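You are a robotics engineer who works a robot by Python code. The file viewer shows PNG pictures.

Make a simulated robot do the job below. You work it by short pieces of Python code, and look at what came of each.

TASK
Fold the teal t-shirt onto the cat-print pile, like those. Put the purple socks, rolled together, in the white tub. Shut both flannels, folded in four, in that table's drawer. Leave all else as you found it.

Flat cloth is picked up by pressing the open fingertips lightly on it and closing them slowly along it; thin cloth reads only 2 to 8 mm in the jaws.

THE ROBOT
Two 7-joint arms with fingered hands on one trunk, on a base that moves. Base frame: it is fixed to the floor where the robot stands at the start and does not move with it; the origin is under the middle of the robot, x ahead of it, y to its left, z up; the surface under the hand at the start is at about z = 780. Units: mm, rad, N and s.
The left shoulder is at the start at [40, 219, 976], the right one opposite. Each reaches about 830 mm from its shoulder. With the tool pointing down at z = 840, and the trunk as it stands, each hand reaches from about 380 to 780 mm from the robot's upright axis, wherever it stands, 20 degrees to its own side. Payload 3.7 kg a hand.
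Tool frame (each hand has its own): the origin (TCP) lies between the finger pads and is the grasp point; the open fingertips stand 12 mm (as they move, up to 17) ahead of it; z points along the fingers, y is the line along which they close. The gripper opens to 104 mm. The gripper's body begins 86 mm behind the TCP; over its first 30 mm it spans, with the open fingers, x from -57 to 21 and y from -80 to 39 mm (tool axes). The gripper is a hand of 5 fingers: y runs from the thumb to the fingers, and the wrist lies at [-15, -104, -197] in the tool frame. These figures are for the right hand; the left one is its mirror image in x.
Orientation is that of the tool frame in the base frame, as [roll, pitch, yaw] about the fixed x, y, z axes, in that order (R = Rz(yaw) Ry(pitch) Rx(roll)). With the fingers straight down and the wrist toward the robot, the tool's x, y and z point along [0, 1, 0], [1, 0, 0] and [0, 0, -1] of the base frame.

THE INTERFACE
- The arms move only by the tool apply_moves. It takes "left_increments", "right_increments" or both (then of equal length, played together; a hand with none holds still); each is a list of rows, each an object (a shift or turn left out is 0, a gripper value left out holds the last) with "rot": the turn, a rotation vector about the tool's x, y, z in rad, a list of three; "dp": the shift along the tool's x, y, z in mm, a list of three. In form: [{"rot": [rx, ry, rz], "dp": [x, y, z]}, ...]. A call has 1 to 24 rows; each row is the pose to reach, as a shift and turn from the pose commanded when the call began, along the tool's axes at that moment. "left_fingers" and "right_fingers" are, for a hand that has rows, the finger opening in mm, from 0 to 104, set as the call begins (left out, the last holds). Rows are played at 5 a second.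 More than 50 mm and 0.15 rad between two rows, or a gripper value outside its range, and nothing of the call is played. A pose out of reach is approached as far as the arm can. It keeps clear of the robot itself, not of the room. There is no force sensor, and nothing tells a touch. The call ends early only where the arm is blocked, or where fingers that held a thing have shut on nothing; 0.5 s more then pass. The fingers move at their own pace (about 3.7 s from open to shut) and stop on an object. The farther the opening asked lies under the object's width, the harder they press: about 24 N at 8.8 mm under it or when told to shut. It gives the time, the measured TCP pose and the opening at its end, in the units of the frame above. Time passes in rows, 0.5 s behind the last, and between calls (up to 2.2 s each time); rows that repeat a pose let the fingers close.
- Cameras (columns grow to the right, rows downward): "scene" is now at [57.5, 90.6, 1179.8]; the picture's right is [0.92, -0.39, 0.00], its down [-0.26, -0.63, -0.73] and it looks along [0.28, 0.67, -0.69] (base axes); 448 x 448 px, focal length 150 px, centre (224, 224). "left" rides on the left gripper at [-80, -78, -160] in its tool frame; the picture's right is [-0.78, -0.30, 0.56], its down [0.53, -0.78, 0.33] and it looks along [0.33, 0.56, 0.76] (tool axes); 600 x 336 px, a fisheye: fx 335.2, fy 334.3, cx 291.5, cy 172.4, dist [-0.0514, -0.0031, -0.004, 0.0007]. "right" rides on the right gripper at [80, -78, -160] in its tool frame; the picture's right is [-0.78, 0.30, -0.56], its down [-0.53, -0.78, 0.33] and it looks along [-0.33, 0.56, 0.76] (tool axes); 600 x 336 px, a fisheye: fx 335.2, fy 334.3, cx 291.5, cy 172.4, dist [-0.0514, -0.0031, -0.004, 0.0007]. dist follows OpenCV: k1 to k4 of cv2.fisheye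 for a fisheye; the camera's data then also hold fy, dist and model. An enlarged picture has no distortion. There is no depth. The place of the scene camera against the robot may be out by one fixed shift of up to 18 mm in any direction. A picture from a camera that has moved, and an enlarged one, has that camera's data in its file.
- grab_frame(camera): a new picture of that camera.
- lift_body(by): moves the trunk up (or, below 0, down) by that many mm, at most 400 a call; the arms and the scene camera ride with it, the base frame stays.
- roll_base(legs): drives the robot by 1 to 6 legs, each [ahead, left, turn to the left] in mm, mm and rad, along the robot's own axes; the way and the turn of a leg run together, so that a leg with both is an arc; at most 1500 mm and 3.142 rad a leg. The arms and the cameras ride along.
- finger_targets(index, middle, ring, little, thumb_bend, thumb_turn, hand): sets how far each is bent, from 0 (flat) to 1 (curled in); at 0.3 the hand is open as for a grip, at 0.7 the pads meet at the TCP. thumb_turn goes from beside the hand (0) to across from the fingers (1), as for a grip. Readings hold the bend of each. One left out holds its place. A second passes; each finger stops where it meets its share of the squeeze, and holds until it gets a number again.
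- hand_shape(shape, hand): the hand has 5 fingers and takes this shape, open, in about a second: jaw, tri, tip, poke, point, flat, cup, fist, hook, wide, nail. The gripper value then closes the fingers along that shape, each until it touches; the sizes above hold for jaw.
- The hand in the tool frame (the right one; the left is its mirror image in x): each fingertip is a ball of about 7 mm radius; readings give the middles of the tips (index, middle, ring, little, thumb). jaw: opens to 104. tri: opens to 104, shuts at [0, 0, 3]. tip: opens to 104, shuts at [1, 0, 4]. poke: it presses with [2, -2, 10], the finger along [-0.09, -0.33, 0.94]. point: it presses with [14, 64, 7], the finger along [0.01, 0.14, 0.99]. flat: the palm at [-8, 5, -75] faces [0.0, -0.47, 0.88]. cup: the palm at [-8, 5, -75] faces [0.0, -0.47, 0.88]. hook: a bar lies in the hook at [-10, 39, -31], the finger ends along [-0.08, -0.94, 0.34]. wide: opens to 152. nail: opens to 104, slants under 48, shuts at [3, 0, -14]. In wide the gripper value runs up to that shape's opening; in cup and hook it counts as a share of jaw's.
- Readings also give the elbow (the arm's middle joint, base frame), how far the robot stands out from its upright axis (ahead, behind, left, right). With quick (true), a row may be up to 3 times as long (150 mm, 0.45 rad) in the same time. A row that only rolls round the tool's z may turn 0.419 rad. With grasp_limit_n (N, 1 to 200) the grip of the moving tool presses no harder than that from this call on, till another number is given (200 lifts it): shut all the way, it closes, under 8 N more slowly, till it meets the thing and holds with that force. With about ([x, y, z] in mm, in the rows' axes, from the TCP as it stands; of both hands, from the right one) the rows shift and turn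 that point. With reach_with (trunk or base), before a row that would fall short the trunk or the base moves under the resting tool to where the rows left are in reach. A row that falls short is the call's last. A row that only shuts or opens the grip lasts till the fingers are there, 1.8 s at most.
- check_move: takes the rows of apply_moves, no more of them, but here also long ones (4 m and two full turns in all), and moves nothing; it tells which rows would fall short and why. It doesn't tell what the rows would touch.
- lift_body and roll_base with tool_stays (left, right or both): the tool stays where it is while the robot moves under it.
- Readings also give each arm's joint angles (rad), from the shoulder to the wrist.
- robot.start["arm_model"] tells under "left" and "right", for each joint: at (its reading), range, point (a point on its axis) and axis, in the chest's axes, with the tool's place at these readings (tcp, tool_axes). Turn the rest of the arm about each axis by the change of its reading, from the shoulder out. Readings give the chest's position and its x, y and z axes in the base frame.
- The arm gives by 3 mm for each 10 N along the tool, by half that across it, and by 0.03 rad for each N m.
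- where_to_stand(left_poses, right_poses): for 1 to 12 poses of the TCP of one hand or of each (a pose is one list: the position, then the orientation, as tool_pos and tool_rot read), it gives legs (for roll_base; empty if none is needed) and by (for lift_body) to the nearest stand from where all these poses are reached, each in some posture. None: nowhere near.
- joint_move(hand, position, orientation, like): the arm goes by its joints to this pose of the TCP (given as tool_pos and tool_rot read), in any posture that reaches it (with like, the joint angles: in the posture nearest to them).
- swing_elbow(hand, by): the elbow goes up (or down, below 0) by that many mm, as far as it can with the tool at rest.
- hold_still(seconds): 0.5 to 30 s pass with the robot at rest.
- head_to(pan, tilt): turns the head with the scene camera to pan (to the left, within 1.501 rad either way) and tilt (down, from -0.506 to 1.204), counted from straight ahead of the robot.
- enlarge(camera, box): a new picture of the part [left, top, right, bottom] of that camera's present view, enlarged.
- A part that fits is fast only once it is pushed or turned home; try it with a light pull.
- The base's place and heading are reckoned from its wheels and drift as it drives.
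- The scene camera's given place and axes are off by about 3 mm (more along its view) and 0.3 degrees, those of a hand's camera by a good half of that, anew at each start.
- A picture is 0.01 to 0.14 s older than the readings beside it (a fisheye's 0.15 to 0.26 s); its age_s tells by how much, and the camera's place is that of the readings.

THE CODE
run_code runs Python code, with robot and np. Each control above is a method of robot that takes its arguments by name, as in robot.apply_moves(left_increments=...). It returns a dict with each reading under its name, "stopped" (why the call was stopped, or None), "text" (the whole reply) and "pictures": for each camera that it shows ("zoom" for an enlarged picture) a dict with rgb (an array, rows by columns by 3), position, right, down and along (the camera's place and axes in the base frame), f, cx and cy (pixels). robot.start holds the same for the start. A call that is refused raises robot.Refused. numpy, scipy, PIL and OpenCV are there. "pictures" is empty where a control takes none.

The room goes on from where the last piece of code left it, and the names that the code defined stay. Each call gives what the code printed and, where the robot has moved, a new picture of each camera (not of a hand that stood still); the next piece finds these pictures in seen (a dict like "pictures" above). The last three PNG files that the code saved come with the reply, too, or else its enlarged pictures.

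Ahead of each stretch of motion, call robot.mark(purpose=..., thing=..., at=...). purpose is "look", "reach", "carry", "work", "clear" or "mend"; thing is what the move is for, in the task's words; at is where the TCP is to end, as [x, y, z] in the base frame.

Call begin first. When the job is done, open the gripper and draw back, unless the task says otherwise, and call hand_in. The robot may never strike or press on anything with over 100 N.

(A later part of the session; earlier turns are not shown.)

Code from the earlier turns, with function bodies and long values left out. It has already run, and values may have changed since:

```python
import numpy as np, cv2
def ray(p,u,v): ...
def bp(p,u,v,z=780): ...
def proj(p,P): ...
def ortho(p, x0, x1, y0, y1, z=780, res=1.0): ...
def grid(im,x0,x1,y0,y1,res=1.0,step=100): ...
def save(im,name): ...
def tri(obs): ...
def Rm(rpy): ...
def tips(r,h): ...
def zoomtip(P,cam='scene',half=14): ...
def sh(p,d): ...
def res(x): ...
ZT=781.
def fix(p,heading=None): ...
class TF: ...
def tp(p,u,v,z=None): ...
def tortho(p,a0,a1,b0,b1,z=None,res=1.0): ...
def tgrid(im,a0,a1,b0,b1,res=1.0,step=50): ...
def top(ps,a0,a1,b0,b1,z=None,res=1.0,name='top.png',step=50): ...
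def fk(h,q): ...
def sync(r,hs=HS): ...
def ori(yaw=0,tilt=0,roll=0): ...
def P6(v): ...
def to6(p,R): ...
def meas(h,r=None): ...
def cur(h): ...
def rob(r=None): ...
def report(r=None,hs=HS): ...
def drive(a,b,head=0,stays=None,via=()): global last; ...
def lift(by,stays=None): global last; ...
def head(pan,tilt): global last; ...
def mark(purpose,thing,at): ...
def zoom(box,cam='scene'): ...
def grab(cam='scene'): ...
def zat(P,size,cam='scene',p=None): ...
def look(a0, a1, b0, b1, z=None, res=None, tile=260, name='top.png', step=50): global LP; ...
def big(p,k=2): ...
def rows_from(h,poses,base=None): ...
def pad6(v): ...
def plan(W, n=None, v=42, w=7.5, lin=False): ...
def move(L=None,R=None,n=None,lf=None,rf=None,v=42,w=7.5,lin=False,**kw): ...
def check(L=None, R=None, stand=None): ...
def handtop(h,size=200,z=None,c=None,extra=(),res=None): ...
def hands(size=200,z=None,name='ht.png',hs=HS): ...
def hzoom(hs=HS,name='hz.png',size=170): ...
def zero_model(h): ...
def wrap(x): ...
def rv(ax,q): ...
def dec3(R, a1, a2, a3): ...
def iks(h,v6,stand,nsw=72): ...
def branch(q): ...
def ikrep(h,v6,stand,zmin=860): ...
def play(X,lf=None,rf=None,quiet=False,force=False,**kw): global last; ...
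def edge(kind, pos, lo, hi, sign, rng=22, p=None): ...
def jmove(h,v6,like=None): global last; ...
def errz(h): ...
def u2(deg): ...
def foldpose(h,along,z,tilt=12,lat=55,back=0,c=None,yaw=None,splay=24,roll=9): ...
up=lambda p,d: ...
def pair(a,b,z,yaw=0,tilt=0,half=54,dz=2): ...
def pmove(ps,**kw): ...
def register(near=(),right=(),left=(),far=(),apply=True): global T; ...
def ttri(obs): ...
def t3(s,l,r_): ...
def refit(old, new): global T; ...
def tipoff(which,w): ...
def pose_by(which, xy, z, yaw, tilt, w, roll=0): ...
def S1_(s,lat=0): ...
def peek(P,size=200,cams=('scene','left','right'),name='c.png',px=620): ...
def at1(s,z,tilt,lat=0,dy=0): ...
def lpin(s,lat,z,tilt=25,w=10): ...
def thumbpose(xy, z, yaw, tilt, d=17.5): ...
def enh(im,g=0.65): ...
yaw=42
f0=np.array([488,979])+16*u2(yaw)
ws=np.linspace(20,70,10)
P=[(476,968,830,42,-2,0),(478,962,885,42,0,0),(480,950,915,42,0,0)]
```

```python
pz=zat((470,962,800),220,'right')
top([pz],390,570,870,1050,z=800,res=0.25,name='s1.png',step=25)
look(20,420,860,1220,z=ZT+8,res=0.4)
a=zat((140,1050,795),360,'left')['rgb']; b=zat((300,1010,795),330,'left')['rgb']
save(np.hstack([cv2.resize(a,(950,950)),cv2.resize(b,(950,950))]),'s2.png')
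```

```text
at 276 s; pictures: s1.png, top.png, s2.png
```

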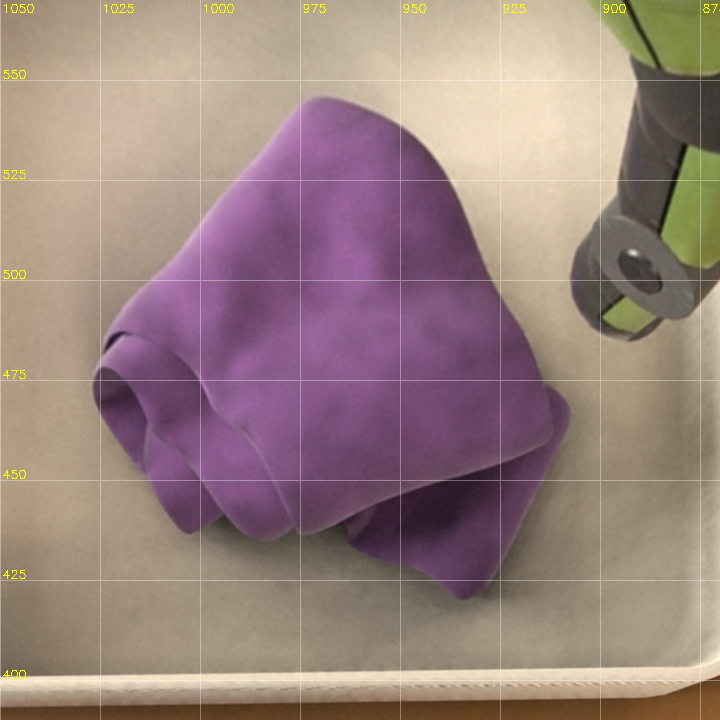

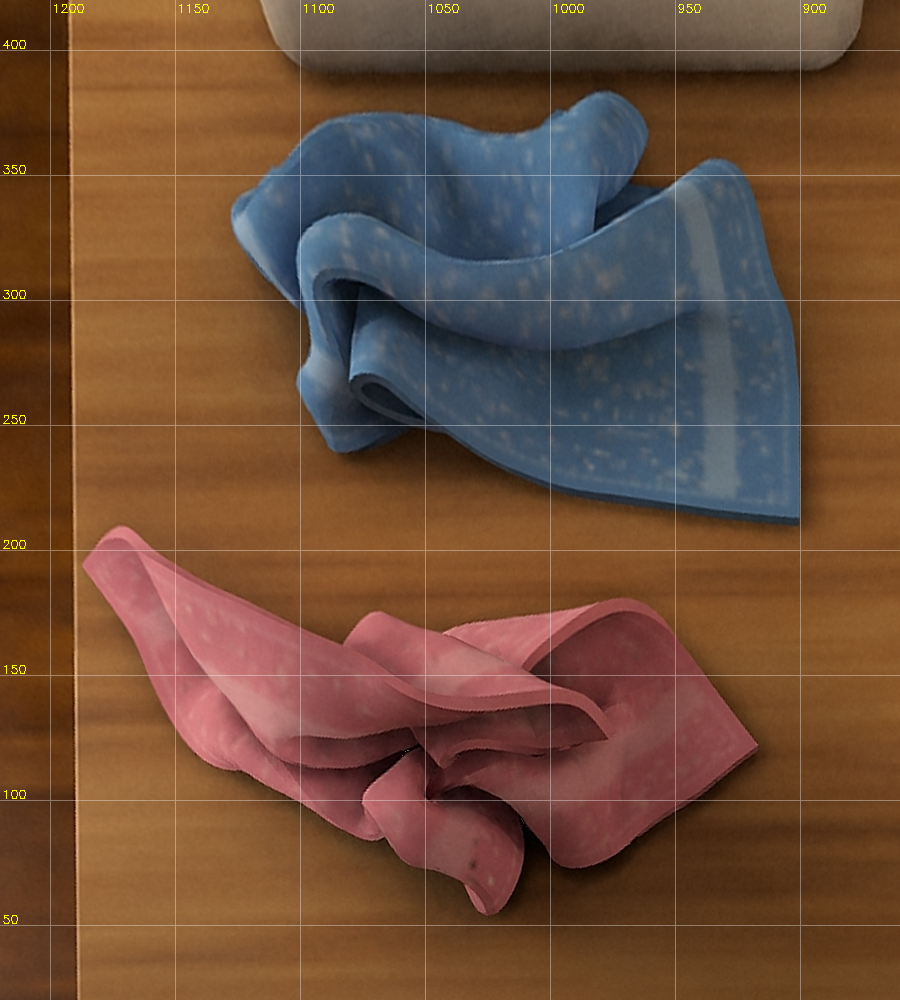

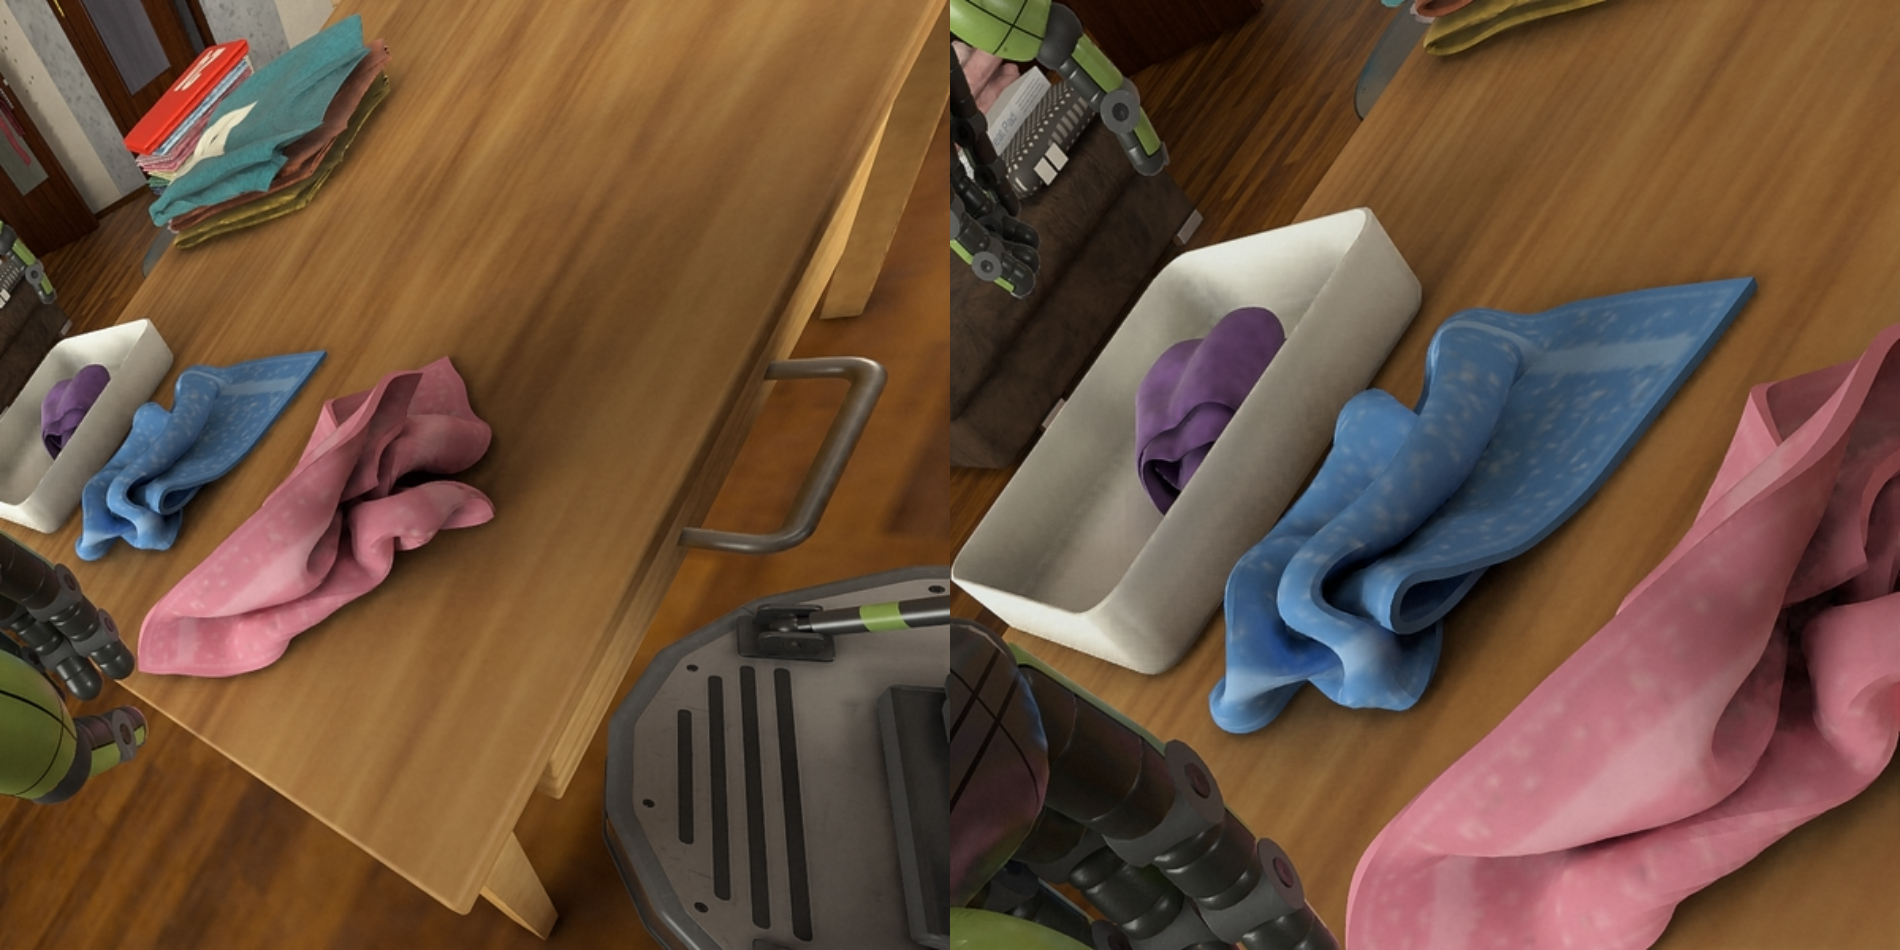

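```python
yaw=33
th=np.array([436.0,949.5])
p0=pose_by('T',th,803,yaw,-7,30); print(np.round(p0,1))
ikrep('right',p0,tuple(rob()))
mark('mend','purple socks',p0)
move(R=[(466,958,875,38,-4,0),up(p0,34)],n=[4,4],rf=30)
hands(180,800,hs=('right',))
peek((455,958,810),170,cams=('scene','right','left'),px=660)
```

```text
[455.5 962.1 803.2  33.   -7.    0. ]
right [455, 962, 803, 33, -7, 0] D=557  | N+ m=0.26 q=[1.7, 0.3, -1.9, 1.0, -1.5, 0.9, -2.7] | N- m=0.77 q=[1.6, 0.4, -1.6, 1.0, 1.4, -1.1, 0.4]
t 277.6 stopped None robot [-219.4  887.8   17.2 1024.6]
  right meas [455.6 961.6 836.6  32.9  -7.    0.2] err [ 0.2 -0.5 -0.6 -0.1  0.   0.2] w 30.4 elbow [ 197.  688. 1070.]
     q [1.737, 0.351, -1.852, 0.984, 1.639, -0.977, 0.384] bend [0.59, 0.59, 0.58, 0.58, 0.58, 1.0]
     tips [[470.8, 977.7, 830.1], [479.1, 962.9, 831.0], [490.2, 951.6, 833.7], [500.5, 940.6, 845.1], [435.7, 948.9, 836.7]]
at 278 s; pictures: scene, right, ht.png, c.png
```

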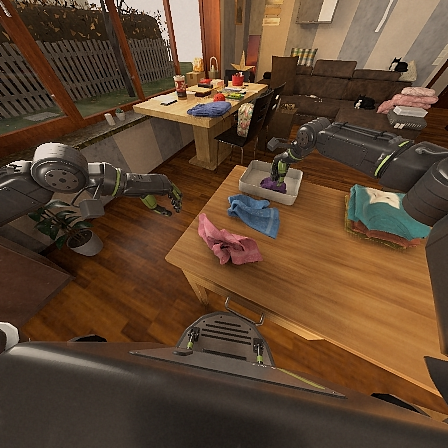

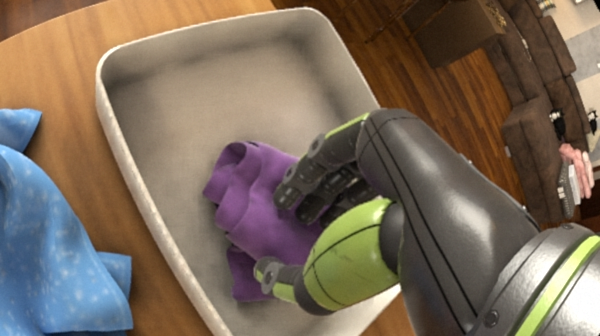

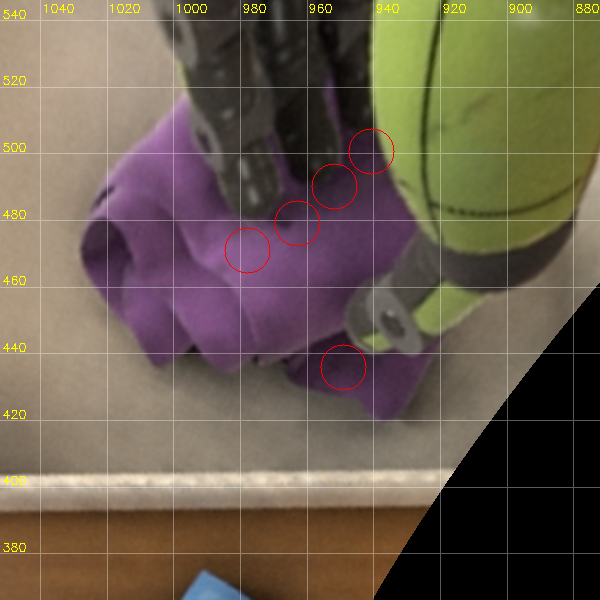

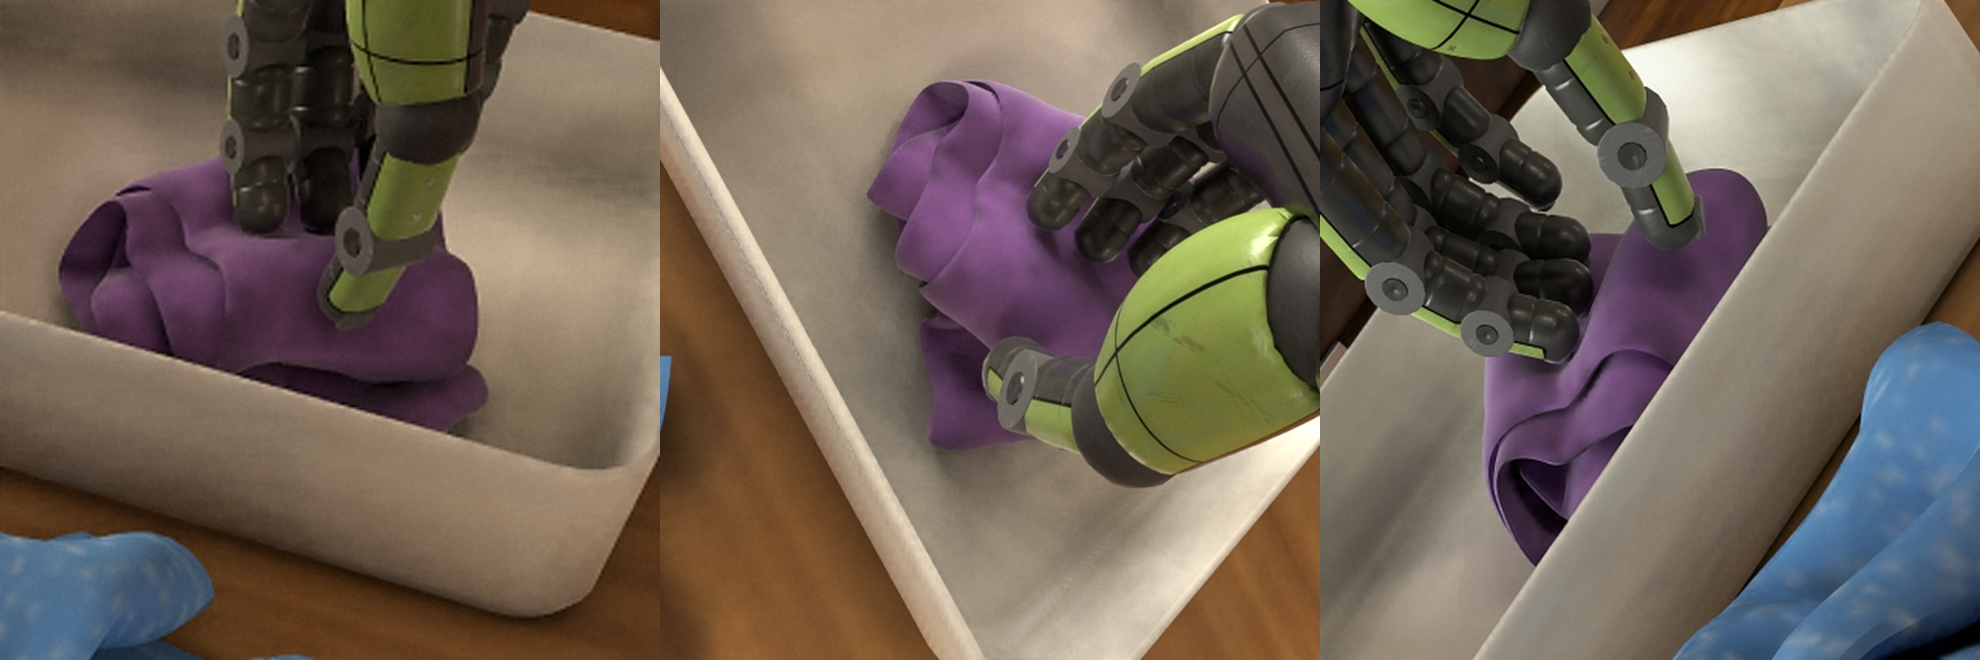

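```python
report(hs=('right',))
yaw=33
th=np.array([432.5,947.5])
p0=pose_by('T',th,805,yaw,-3,30)
mark('mend','purple socks',p0)
move(R=[up(p0,16),p0],n=[2,2],quiet=True)
F=np.array(th)+u2(yaw)*43
ws=[24,18,12,6,2,0,0]
P=[pose_by('F',F,802.5,yaw,t,w) for w,t in zip(ws,[-2,0,2,3,3,3,3])]
move(R=P,n=[1]*len(P),rf=0,lin=True,grasp_limit_n=14)
peek((455,958,810),170,cams=('scene','right','left'),px=660)
```

```text
t 277.6 stopped None robot [-219.4  887.8   17.2 1024.6]
  right meas [455.6 961.6 836.6  32.9  -7.    0.2] err [ 0.2 -0.5 -0.6 -0.1  0.   0.2] w 30.4 elbow [ 197.  688. 1070.]
     q [1.737, 0.351, -1.852, 0.984, 1.639, -0.977, 0.384] bend [0.59, 0.59, 0.58, 0.58, 0.58, 1.0]
     tips [[470.8, 977.7, 830.1], [479.1, 962.9, 831.0], [490.2, 951.6, 833.7], [500.5, 940.6, 845.1], [435.7, 948.9, 836.7]]
t 281.0 stopped None robot [-219.4  887.8   17.2 1024.7]
  right meas [461.5 965.7 807.3  33.    3.1   0.1] err [-0.2 -0.8  1.7  0.   0.1  0.1] w 0.0 elbow [ 198.  661. 1061.]
     q [1.716, 0.435, -1.941, 1.175, 1.426, -0.721, 0.618] bend [0.7, 0.71, 0.72, 0.72, 0.7, 1.0]
     tips [[459.2, 972.0, 803.6], [470.5, 959.2, 803.4], [476.3, 942.5, 806.5], [485.9, 931.0, 818.7], [449.5, 956.3, 802.4]]
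at 281 s; pictures: scene, right, c.png
```

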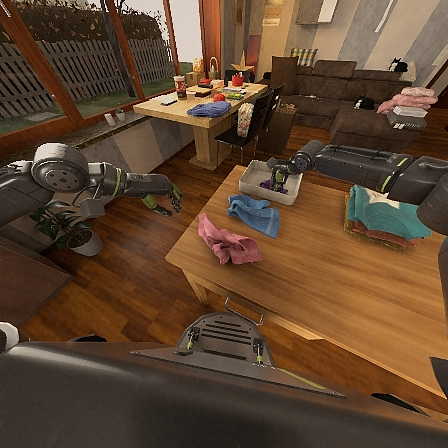

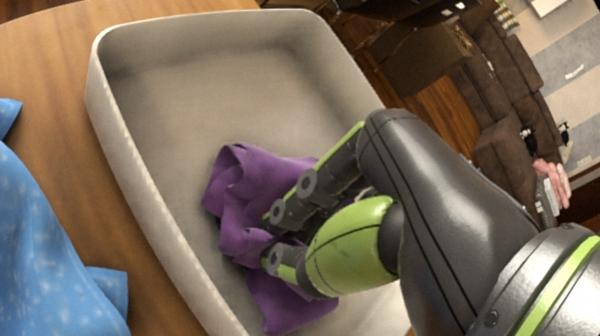

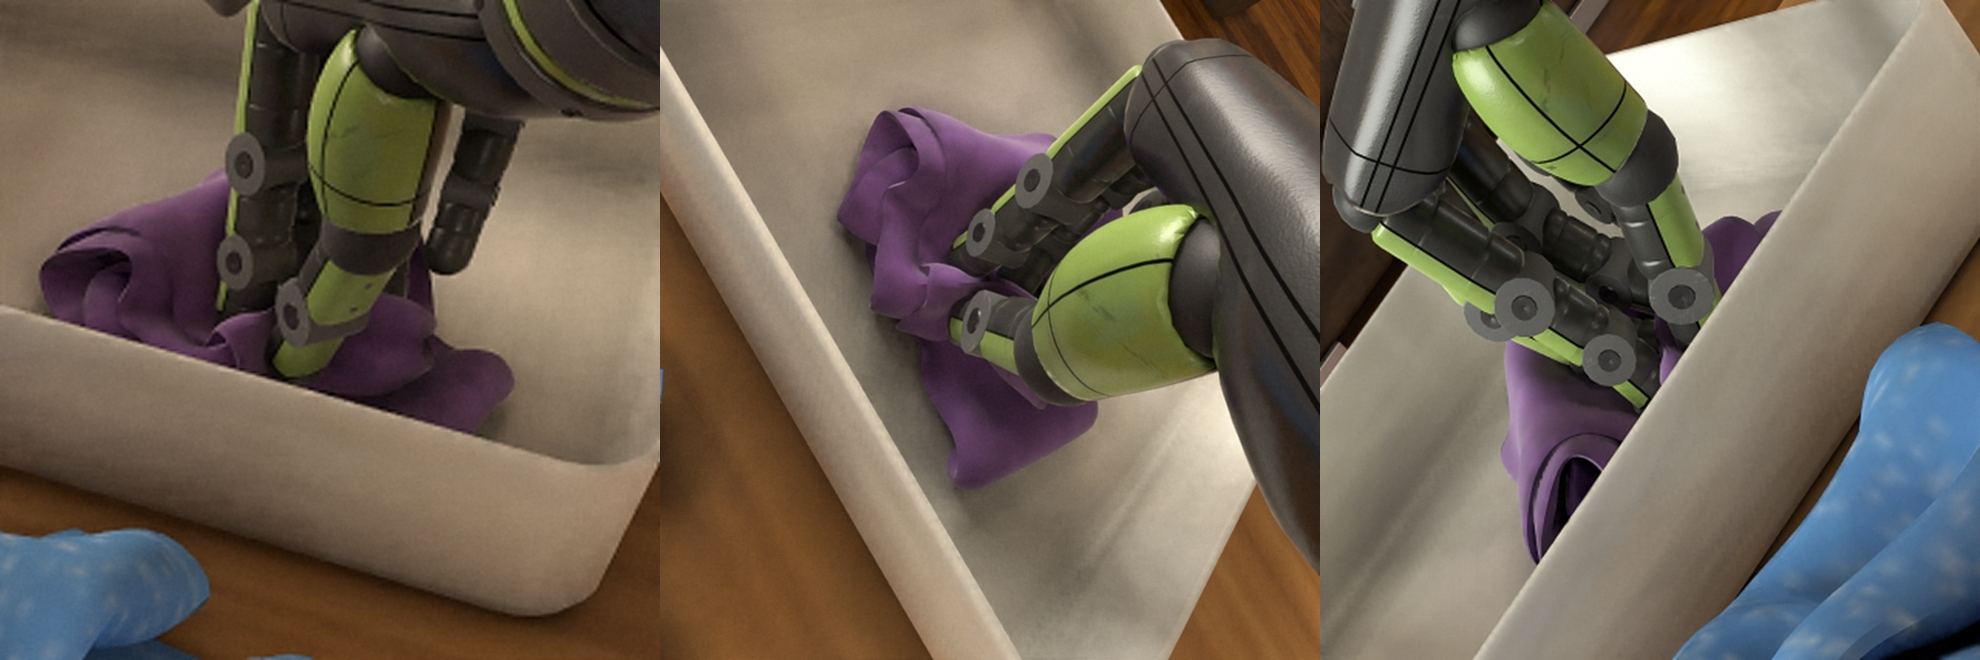

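```python
P=[(463,964,840,35,3,0),(464,960,930,42,4,0)]
mark('mend','purple socks',P[-1])
move(R=P,n=[3,4])
peek((460,958,860),260,cams=('scene','right','left'),px=660)
```

```text
t 283.3 stopped None robot [-219.4  887.8   17.2 1025.2]
  right meas [464.2 959.2 930.2  41.9   3.9   0. ] err [ 0.2 -0.8  0.2 -0.1 -0.1  0. ] w 0.0 elbow [ 190.  650. 1101.]
     q [1.845, 0.466, -1.765, 1.094, 1.677, -0.92, 0.218] bend [0.7, 0.7, 0.72, 0.72, 0.7, 1.0]
     tips [[458.2, 965.9, 926.9], [475.2, 953.5, 924.8], [482.4, 938.5, 929.5], [493.6, 928.6, 941.7], [455.1, 948.5, 925.2]]
at 285 s; pictures: scene, right, c.png
```

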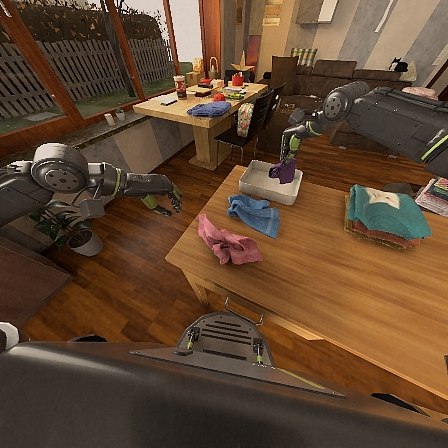

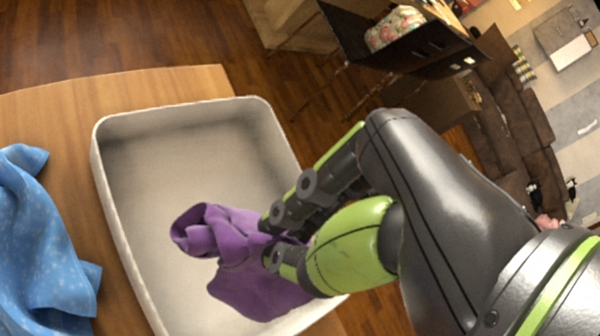

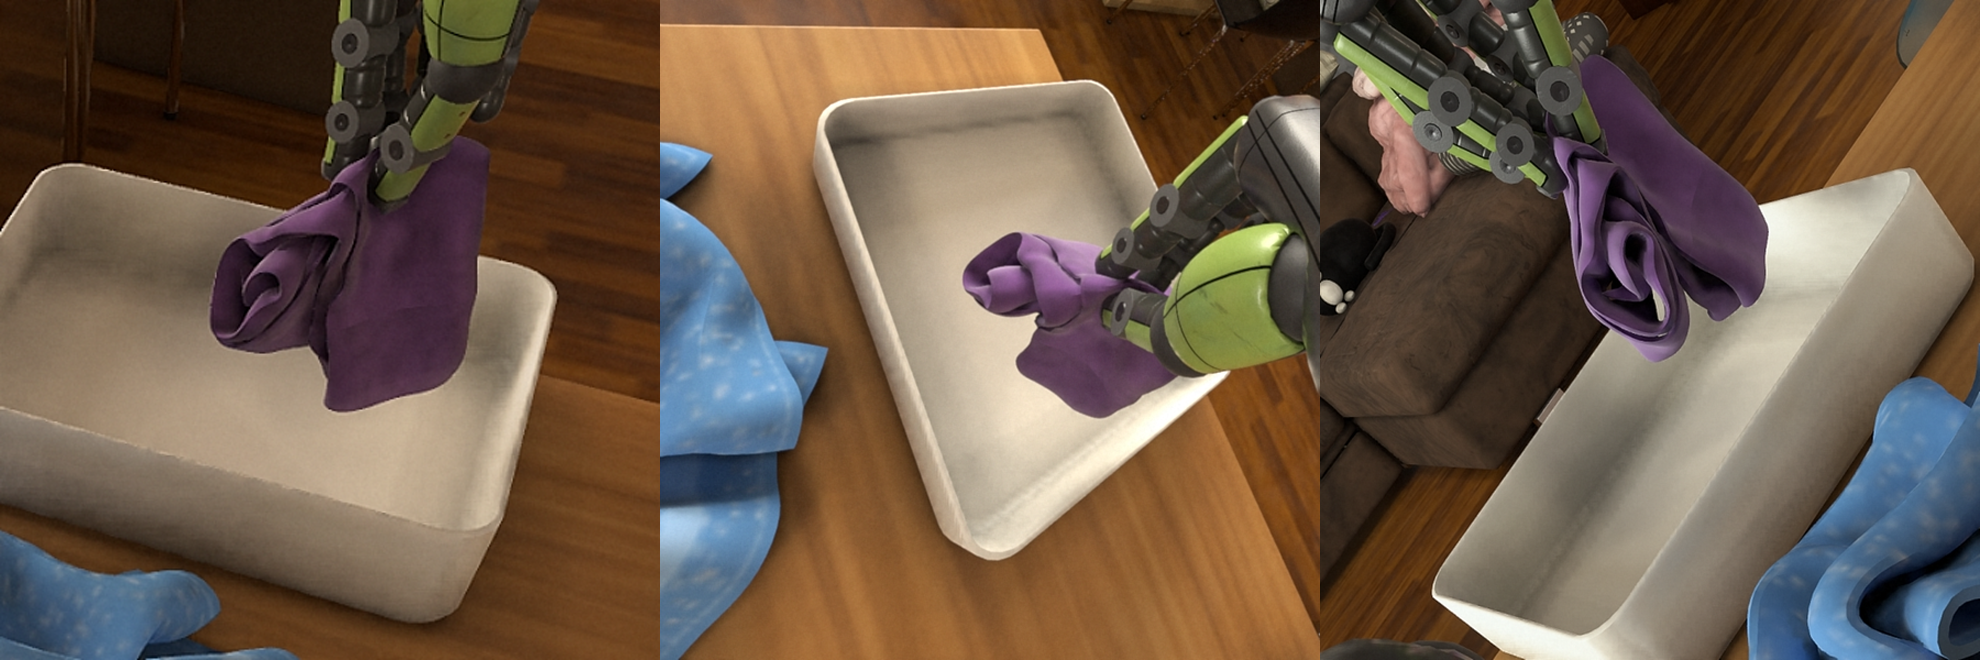

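```python
a=zat((458,968,890),130,'scene')['rgb']; b=zat((458,968,890),130,'left')['rgb']
save(np.hstack([enh(cv2.resize(a,(950,950),interpolation=cv2.INTER_CUBIC)),enh(cv2.resize(b,(950,950),interpolation=cv2.INTER_CUBIC))]),'s1.png')
c=zat((458,968,890),150,'right')['rgb']; save(enh(cv2.resize(c,(900,900),interpolation=cv2.INTER_CUBIC)),'s2.png')
```

```text
at 285 s; pictures: s1.png, s2.png
```

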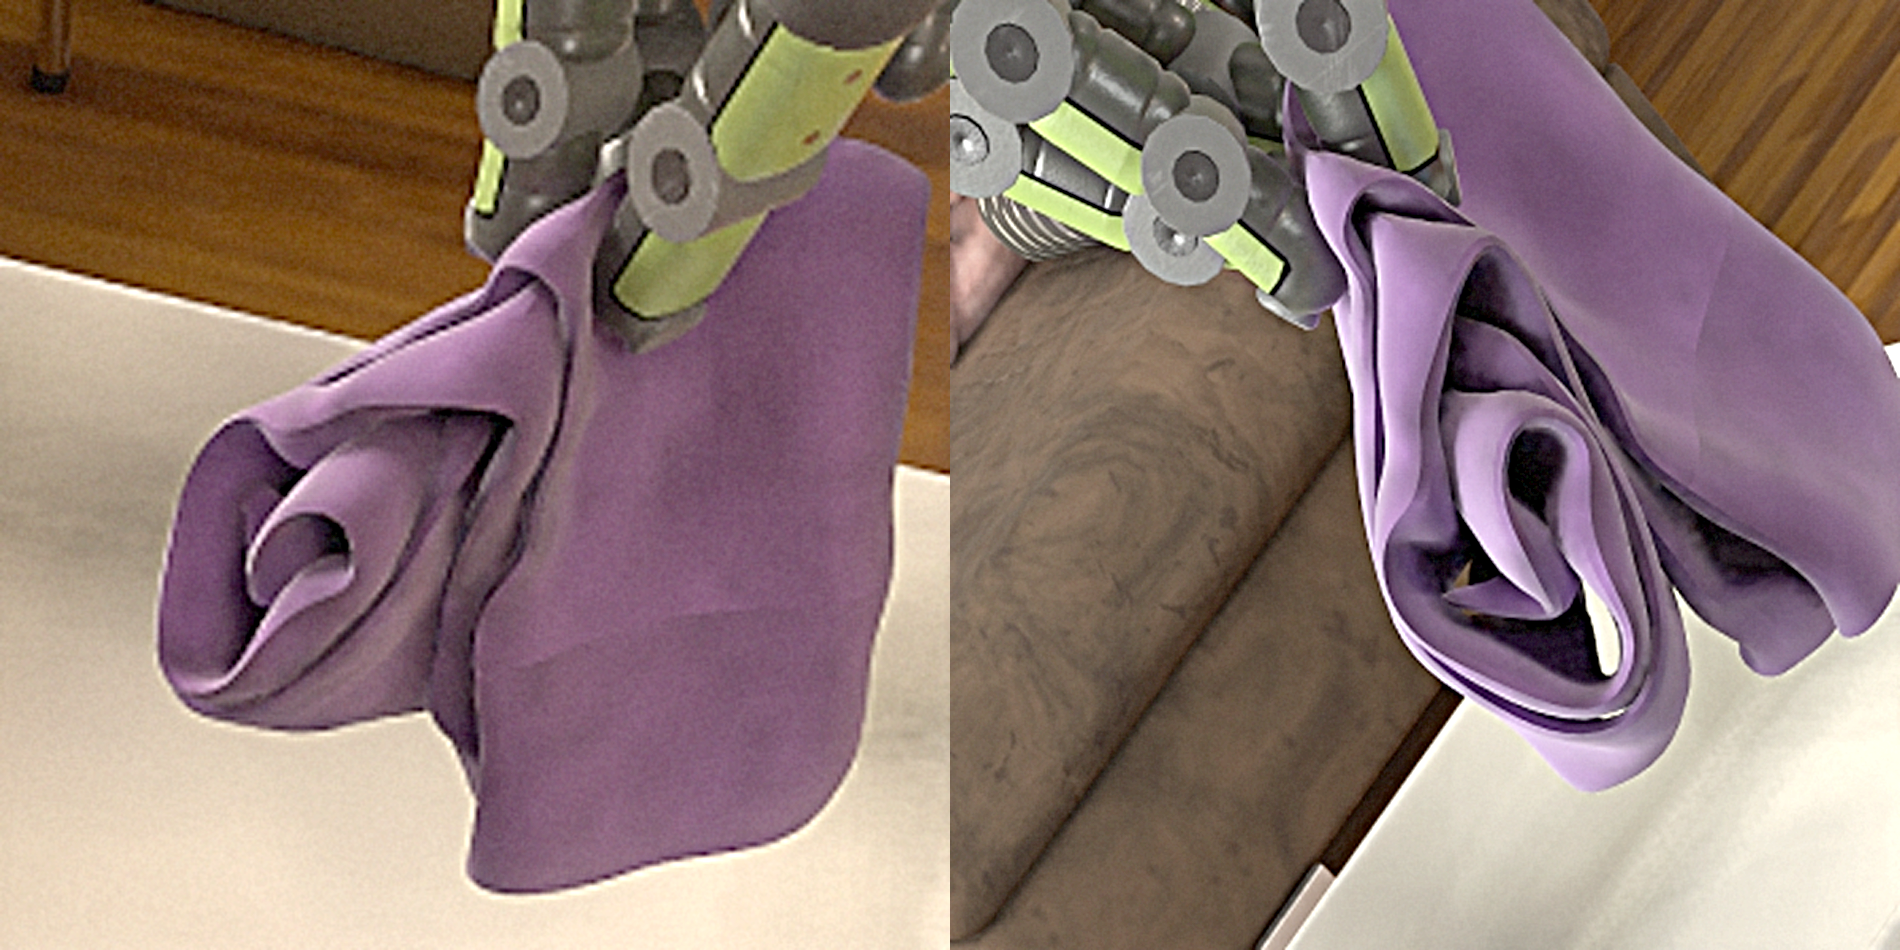

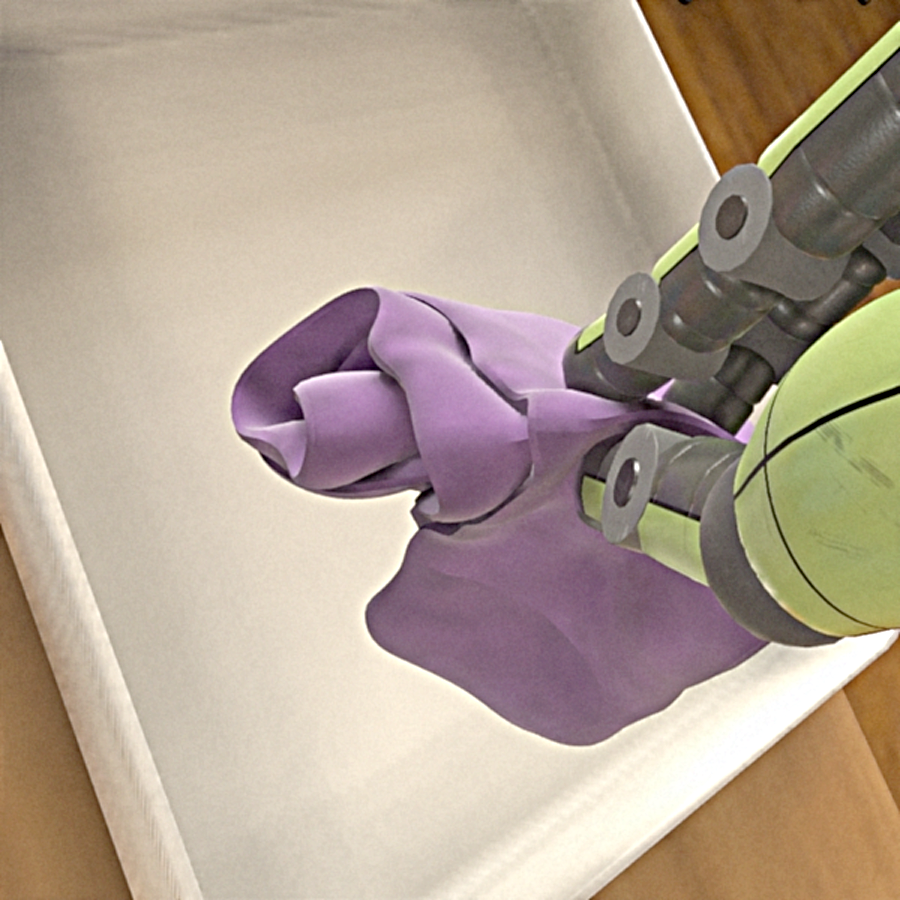

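```python
A=zat((458,968,890),130,'scene'); B=zat((458,968,890),130,'left'); C=zat((458,968,890),150,'right')
def sc(p,u,v,n): H,W=p['rgb'].shape[:2]; return (p,u*W/n,v*H/n)
m=meas('right'); y=u2(m[3]); x=u2(m[3]+90)
def rel(X): d=np.array(X)-m[:3]; return np.round([d[:2]@x,d[:2]@y,d[2]],1)
for nm,obs in dict(cuffnear=[sc(A,478,880,950),sc(B,905,630,950),sc(C,368,615,900)],
                   cufffar=[sc(A,835,815,950),sc(C,590,742,900)],
                   coilbottom=[sc(A,185,685,950),sc(B,655,695,950),sc(C,238,420,900)],
                   innerfold=[sc(A,325,520,950),sc(B,590,428,950),sc(C,303,430,900)]).items():
    X,r_=ttri(obs); print(nm,X,'rel x,y,z',rel(X),r_)
st=tuple(rob())
for p in ((475,1005,870,76,32,0),(475,985,845,76,25,0),(473,955,818,76,8,0),(448,957,818,76,8,0),(448,950,812,76,0,0)): ikrep('right',p,st)
```

```text
cuffnear [440.1 944.7 840.7] rel x,y,z [  5.4 -27.6 -89.5] [5.5 3.5 3.4]
cufffar [473.5 902.1 845.9] rel x,y,z [-48.7 -31.2 -84.3] [5.1 5.1]
coilbottom [419.  988.8 872.2] rel x,y,z [ 52.3 -13.9 -58. ] [6.3 3.  4.1]
innerfold [414.9 976.8 902.7] rel x,y,z [ 46.1 -24.9 -27.5] [6.2 6.8 3.4]
right [475, 1005, 870, 76, 32, 0] D=574  | N+ m=0.88 q=[1.5, 0.5, -1.5, 0.8, -0.6, 0.7, 1.9] | N- m=0.81 q=[1.3, 0.4, -1.0, 0.8, 2.0, -0.9, -1.0]
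right [475, 985, 845, 76, 25, 0] D=577  | N+ m=0.88 q=[1.5, 0.5, -1.5, 0.8, -0.7, 0.8, 2.0] | N- m=0.83 q=[1.3, 0.4, -1.1, 0.8, 2.0, -0.9, -1.0]
right [473, 955, 818, 76, 8, 0] D=588  | N+ m=0.79 q=[1.5, 0.4, -1.6, 0.7, -0.9, 1.0, 2.2] | N- m=0.79 q=[1.5, 0.4, -1.4, 0.7, 2.0, -1.0, -0.9]
right [448, 957, 818, 76, 8, 0] D=564  | N+ m=0.73 q=[1.6, 0.5, -1.8, 0.9, -0.8, 0.8, 2.3] | N- m=0.89 q=[1.5, 0.5, -1.4, 0.9, 1.9, -1.0, -0.8]
right [448, 950, 812, 76, 0, 0] D=575  | N+ m=0.67 q=[1.7, 0.4, -1.9, 0.8, -0.9, 0.9, 2.3] | N- m=0.82 q=[1.6, 0.4, -1.6, 0.8, 2.0, -1.0, -0.7]
at 285 s; pictures: 1046_zoom.png, 1048_zoom.png, 1050_zoom.png
```

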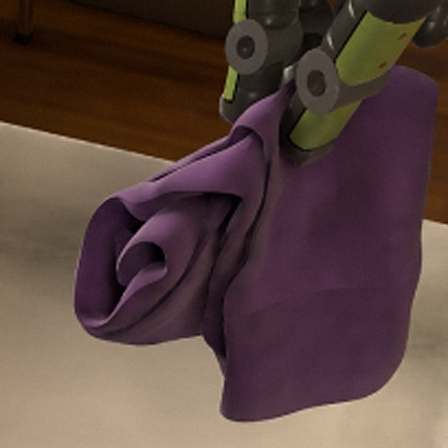

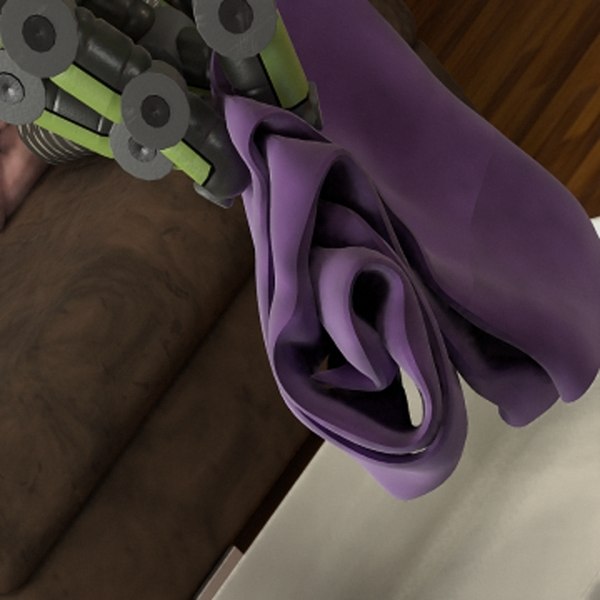

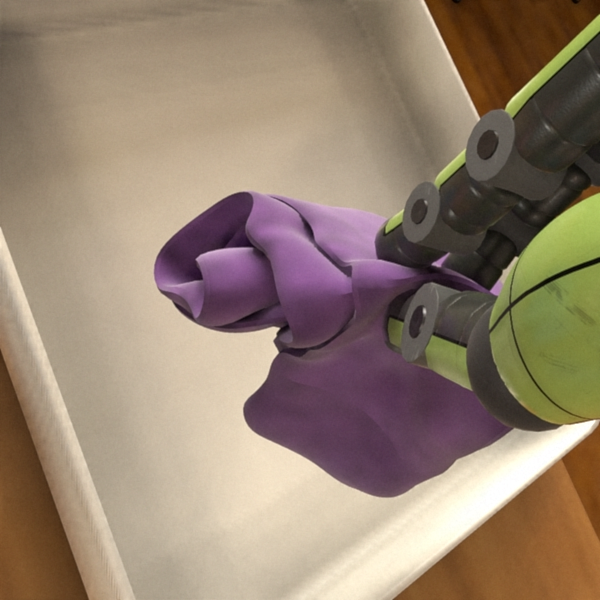

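```python
P=[(466,985,918,60,18,0),(464,1010,886,76,32,0)]
mark('mend','purple socks',(462,955,820))
move(R=P,n=[5,5])
peek((460,1010,840),200,cams=('scene','right','left'),px=660)
```

```text
t 287.2 stopped None robot [-219.4  887.8   17.2 1025.4]
  right meas [ 464.  1009.5  885.2   75.8   32.1    0. ] err [ 0.  -0.5 -0.8 -0.2  0.1  0. ] w 0.0 elbow [194. 645. 974.]
     q [1.365, 0.485, -1.204, 0.935, 2.168, -0.773, -0.991] bend [0.7, 0.7, 0.72, 0.72, 0.7, 1.0]
     tips [[455.4, 1014.6, 883.0], [476.7, 1012.9, 882.5], [490.7, 1002.9, 884.4], [504.1, 995.1, 896.0], [463.1, 1001.5, 875.5]]
at 289 s; pictures: scene, right, c.png
```

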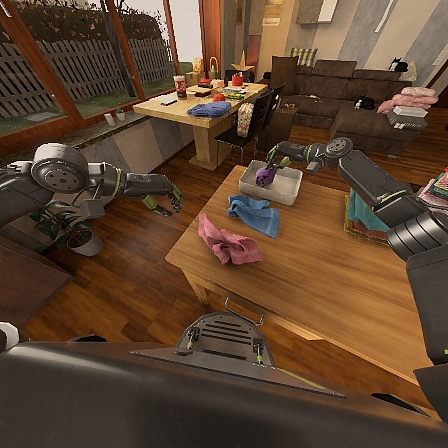

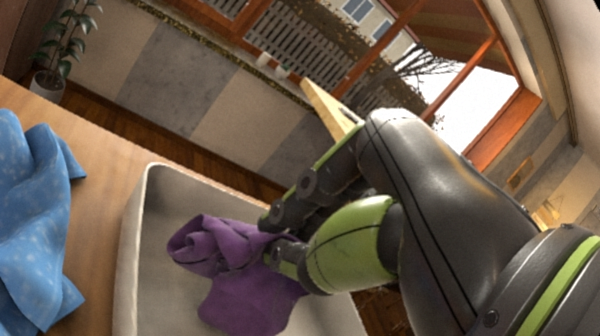

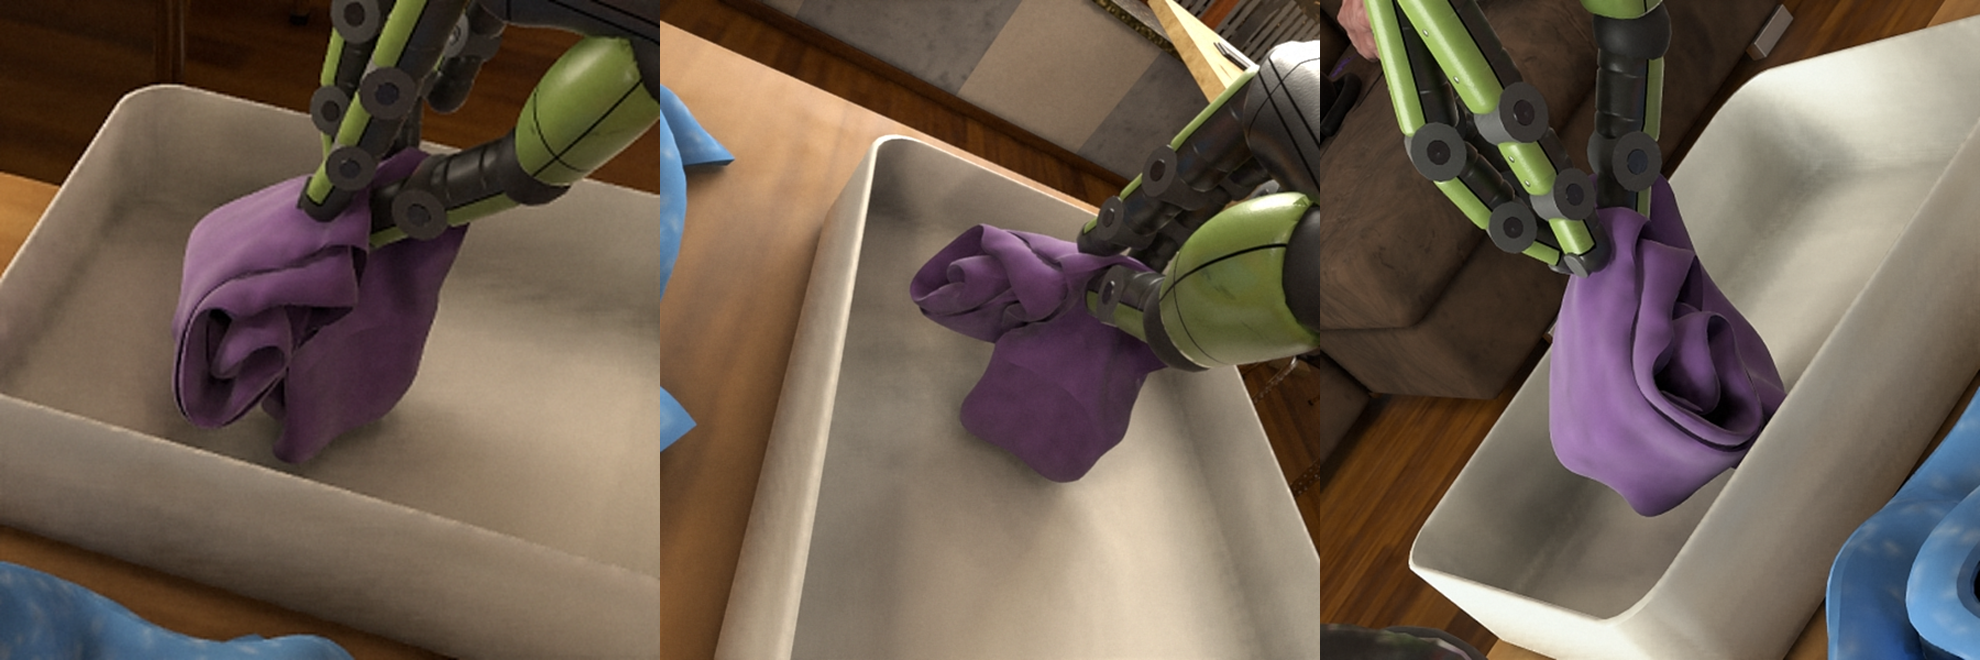

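```python
P=[(464,1000,872,76,32,0),(463,975,858,76,28,0),(462,958,842,76,18,0),(462,954,824,76,6,0)]
mark('mend','purple socks',P[-1])
move(R=P,n=[2,3,3,3])
peek((460,985,810),200,cams=('scene','right','left'),px=660)
```

```text
t 292.5 stopped None robot [-219.4  887.8   17.2 1024.7]
  right meas [461.9 953.4 824.2  75.8   6.2   0.1] err [-0.1 -0.6  0.2 -0.2  0.2  0.1] w 0.0 elbow [ 200.  666. 1008.]
     q [1.504, 0.426, -1.457, 0.785, 1.995, -1.021, -0.824] bend [0.7, 0.71, 0.72, 0.72, 0.7, 1.0]
     tips [[453.2, 956.4, 821.6], [474.2, 954.7, 820.7], [488.5, 946.5, 823.4], [503.3, 944.0, 835.7], [460.2, 942.1, 818.9]]
at 293 s; pictures: scene, right, c.png
```

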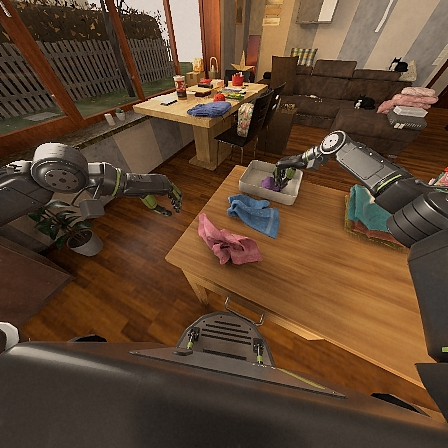

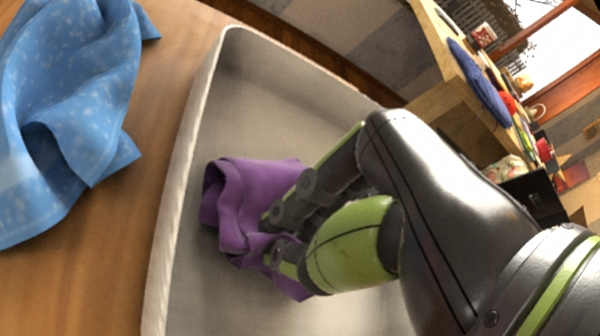

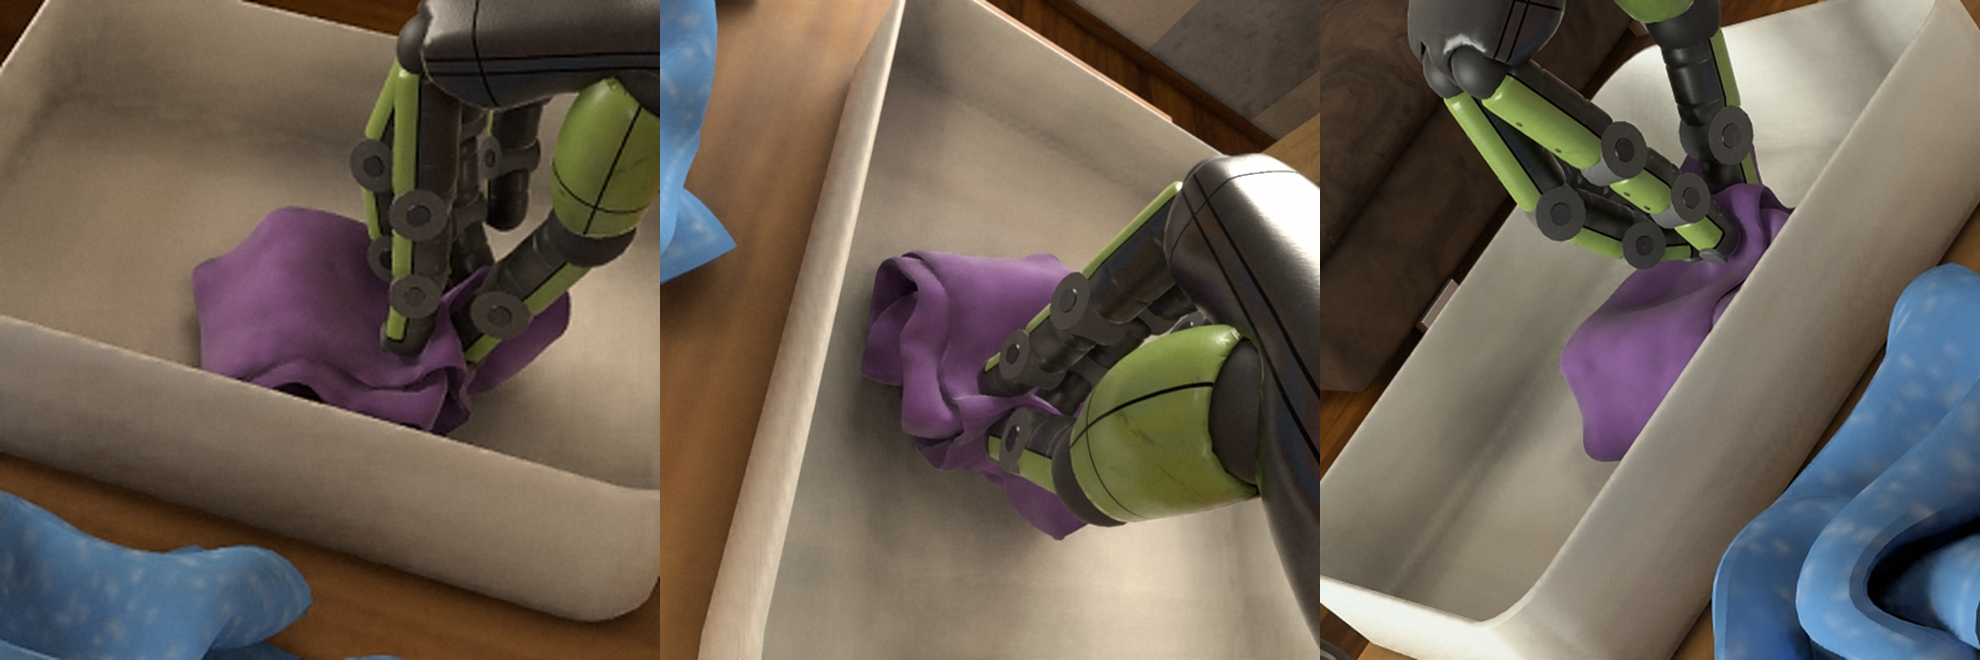

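```python
P=[(450,958,822,77,2,0),(435,965,821,79,-6,0)]
mark('mend','purple socks',P[-1])
move(R=P,n=[2,3])
peek((445,985,810),200,cams=('scene','right','left'),px=660)
```

```text
t 294.1 stopped None robot [-219.4  887.8   17.2 1024.7]
  right meas [434.6 964.4 820.9  79.1  -6.1   0.1] err [-0.4 -0.6 -0.1  0.1 -0.1  0.1] w 0.0 elbow [ 201.  700. 1026.]
     q [1.573, 0.321, -1.553, 0.754, 1.908, -1.162, -0.724] bend [0.7, 0.71, 0.72, 0.72, 0.7, 1.0]
     tips [[425.6, 966.3, 818.2], [446.4, 965.0, 815.7], [461.5, 958.8, 820.2], [476.9, 959.6, 831.9], [433.4, 952.1, 818.2]]
at 294 s; pictures: scene, right, c.png
```

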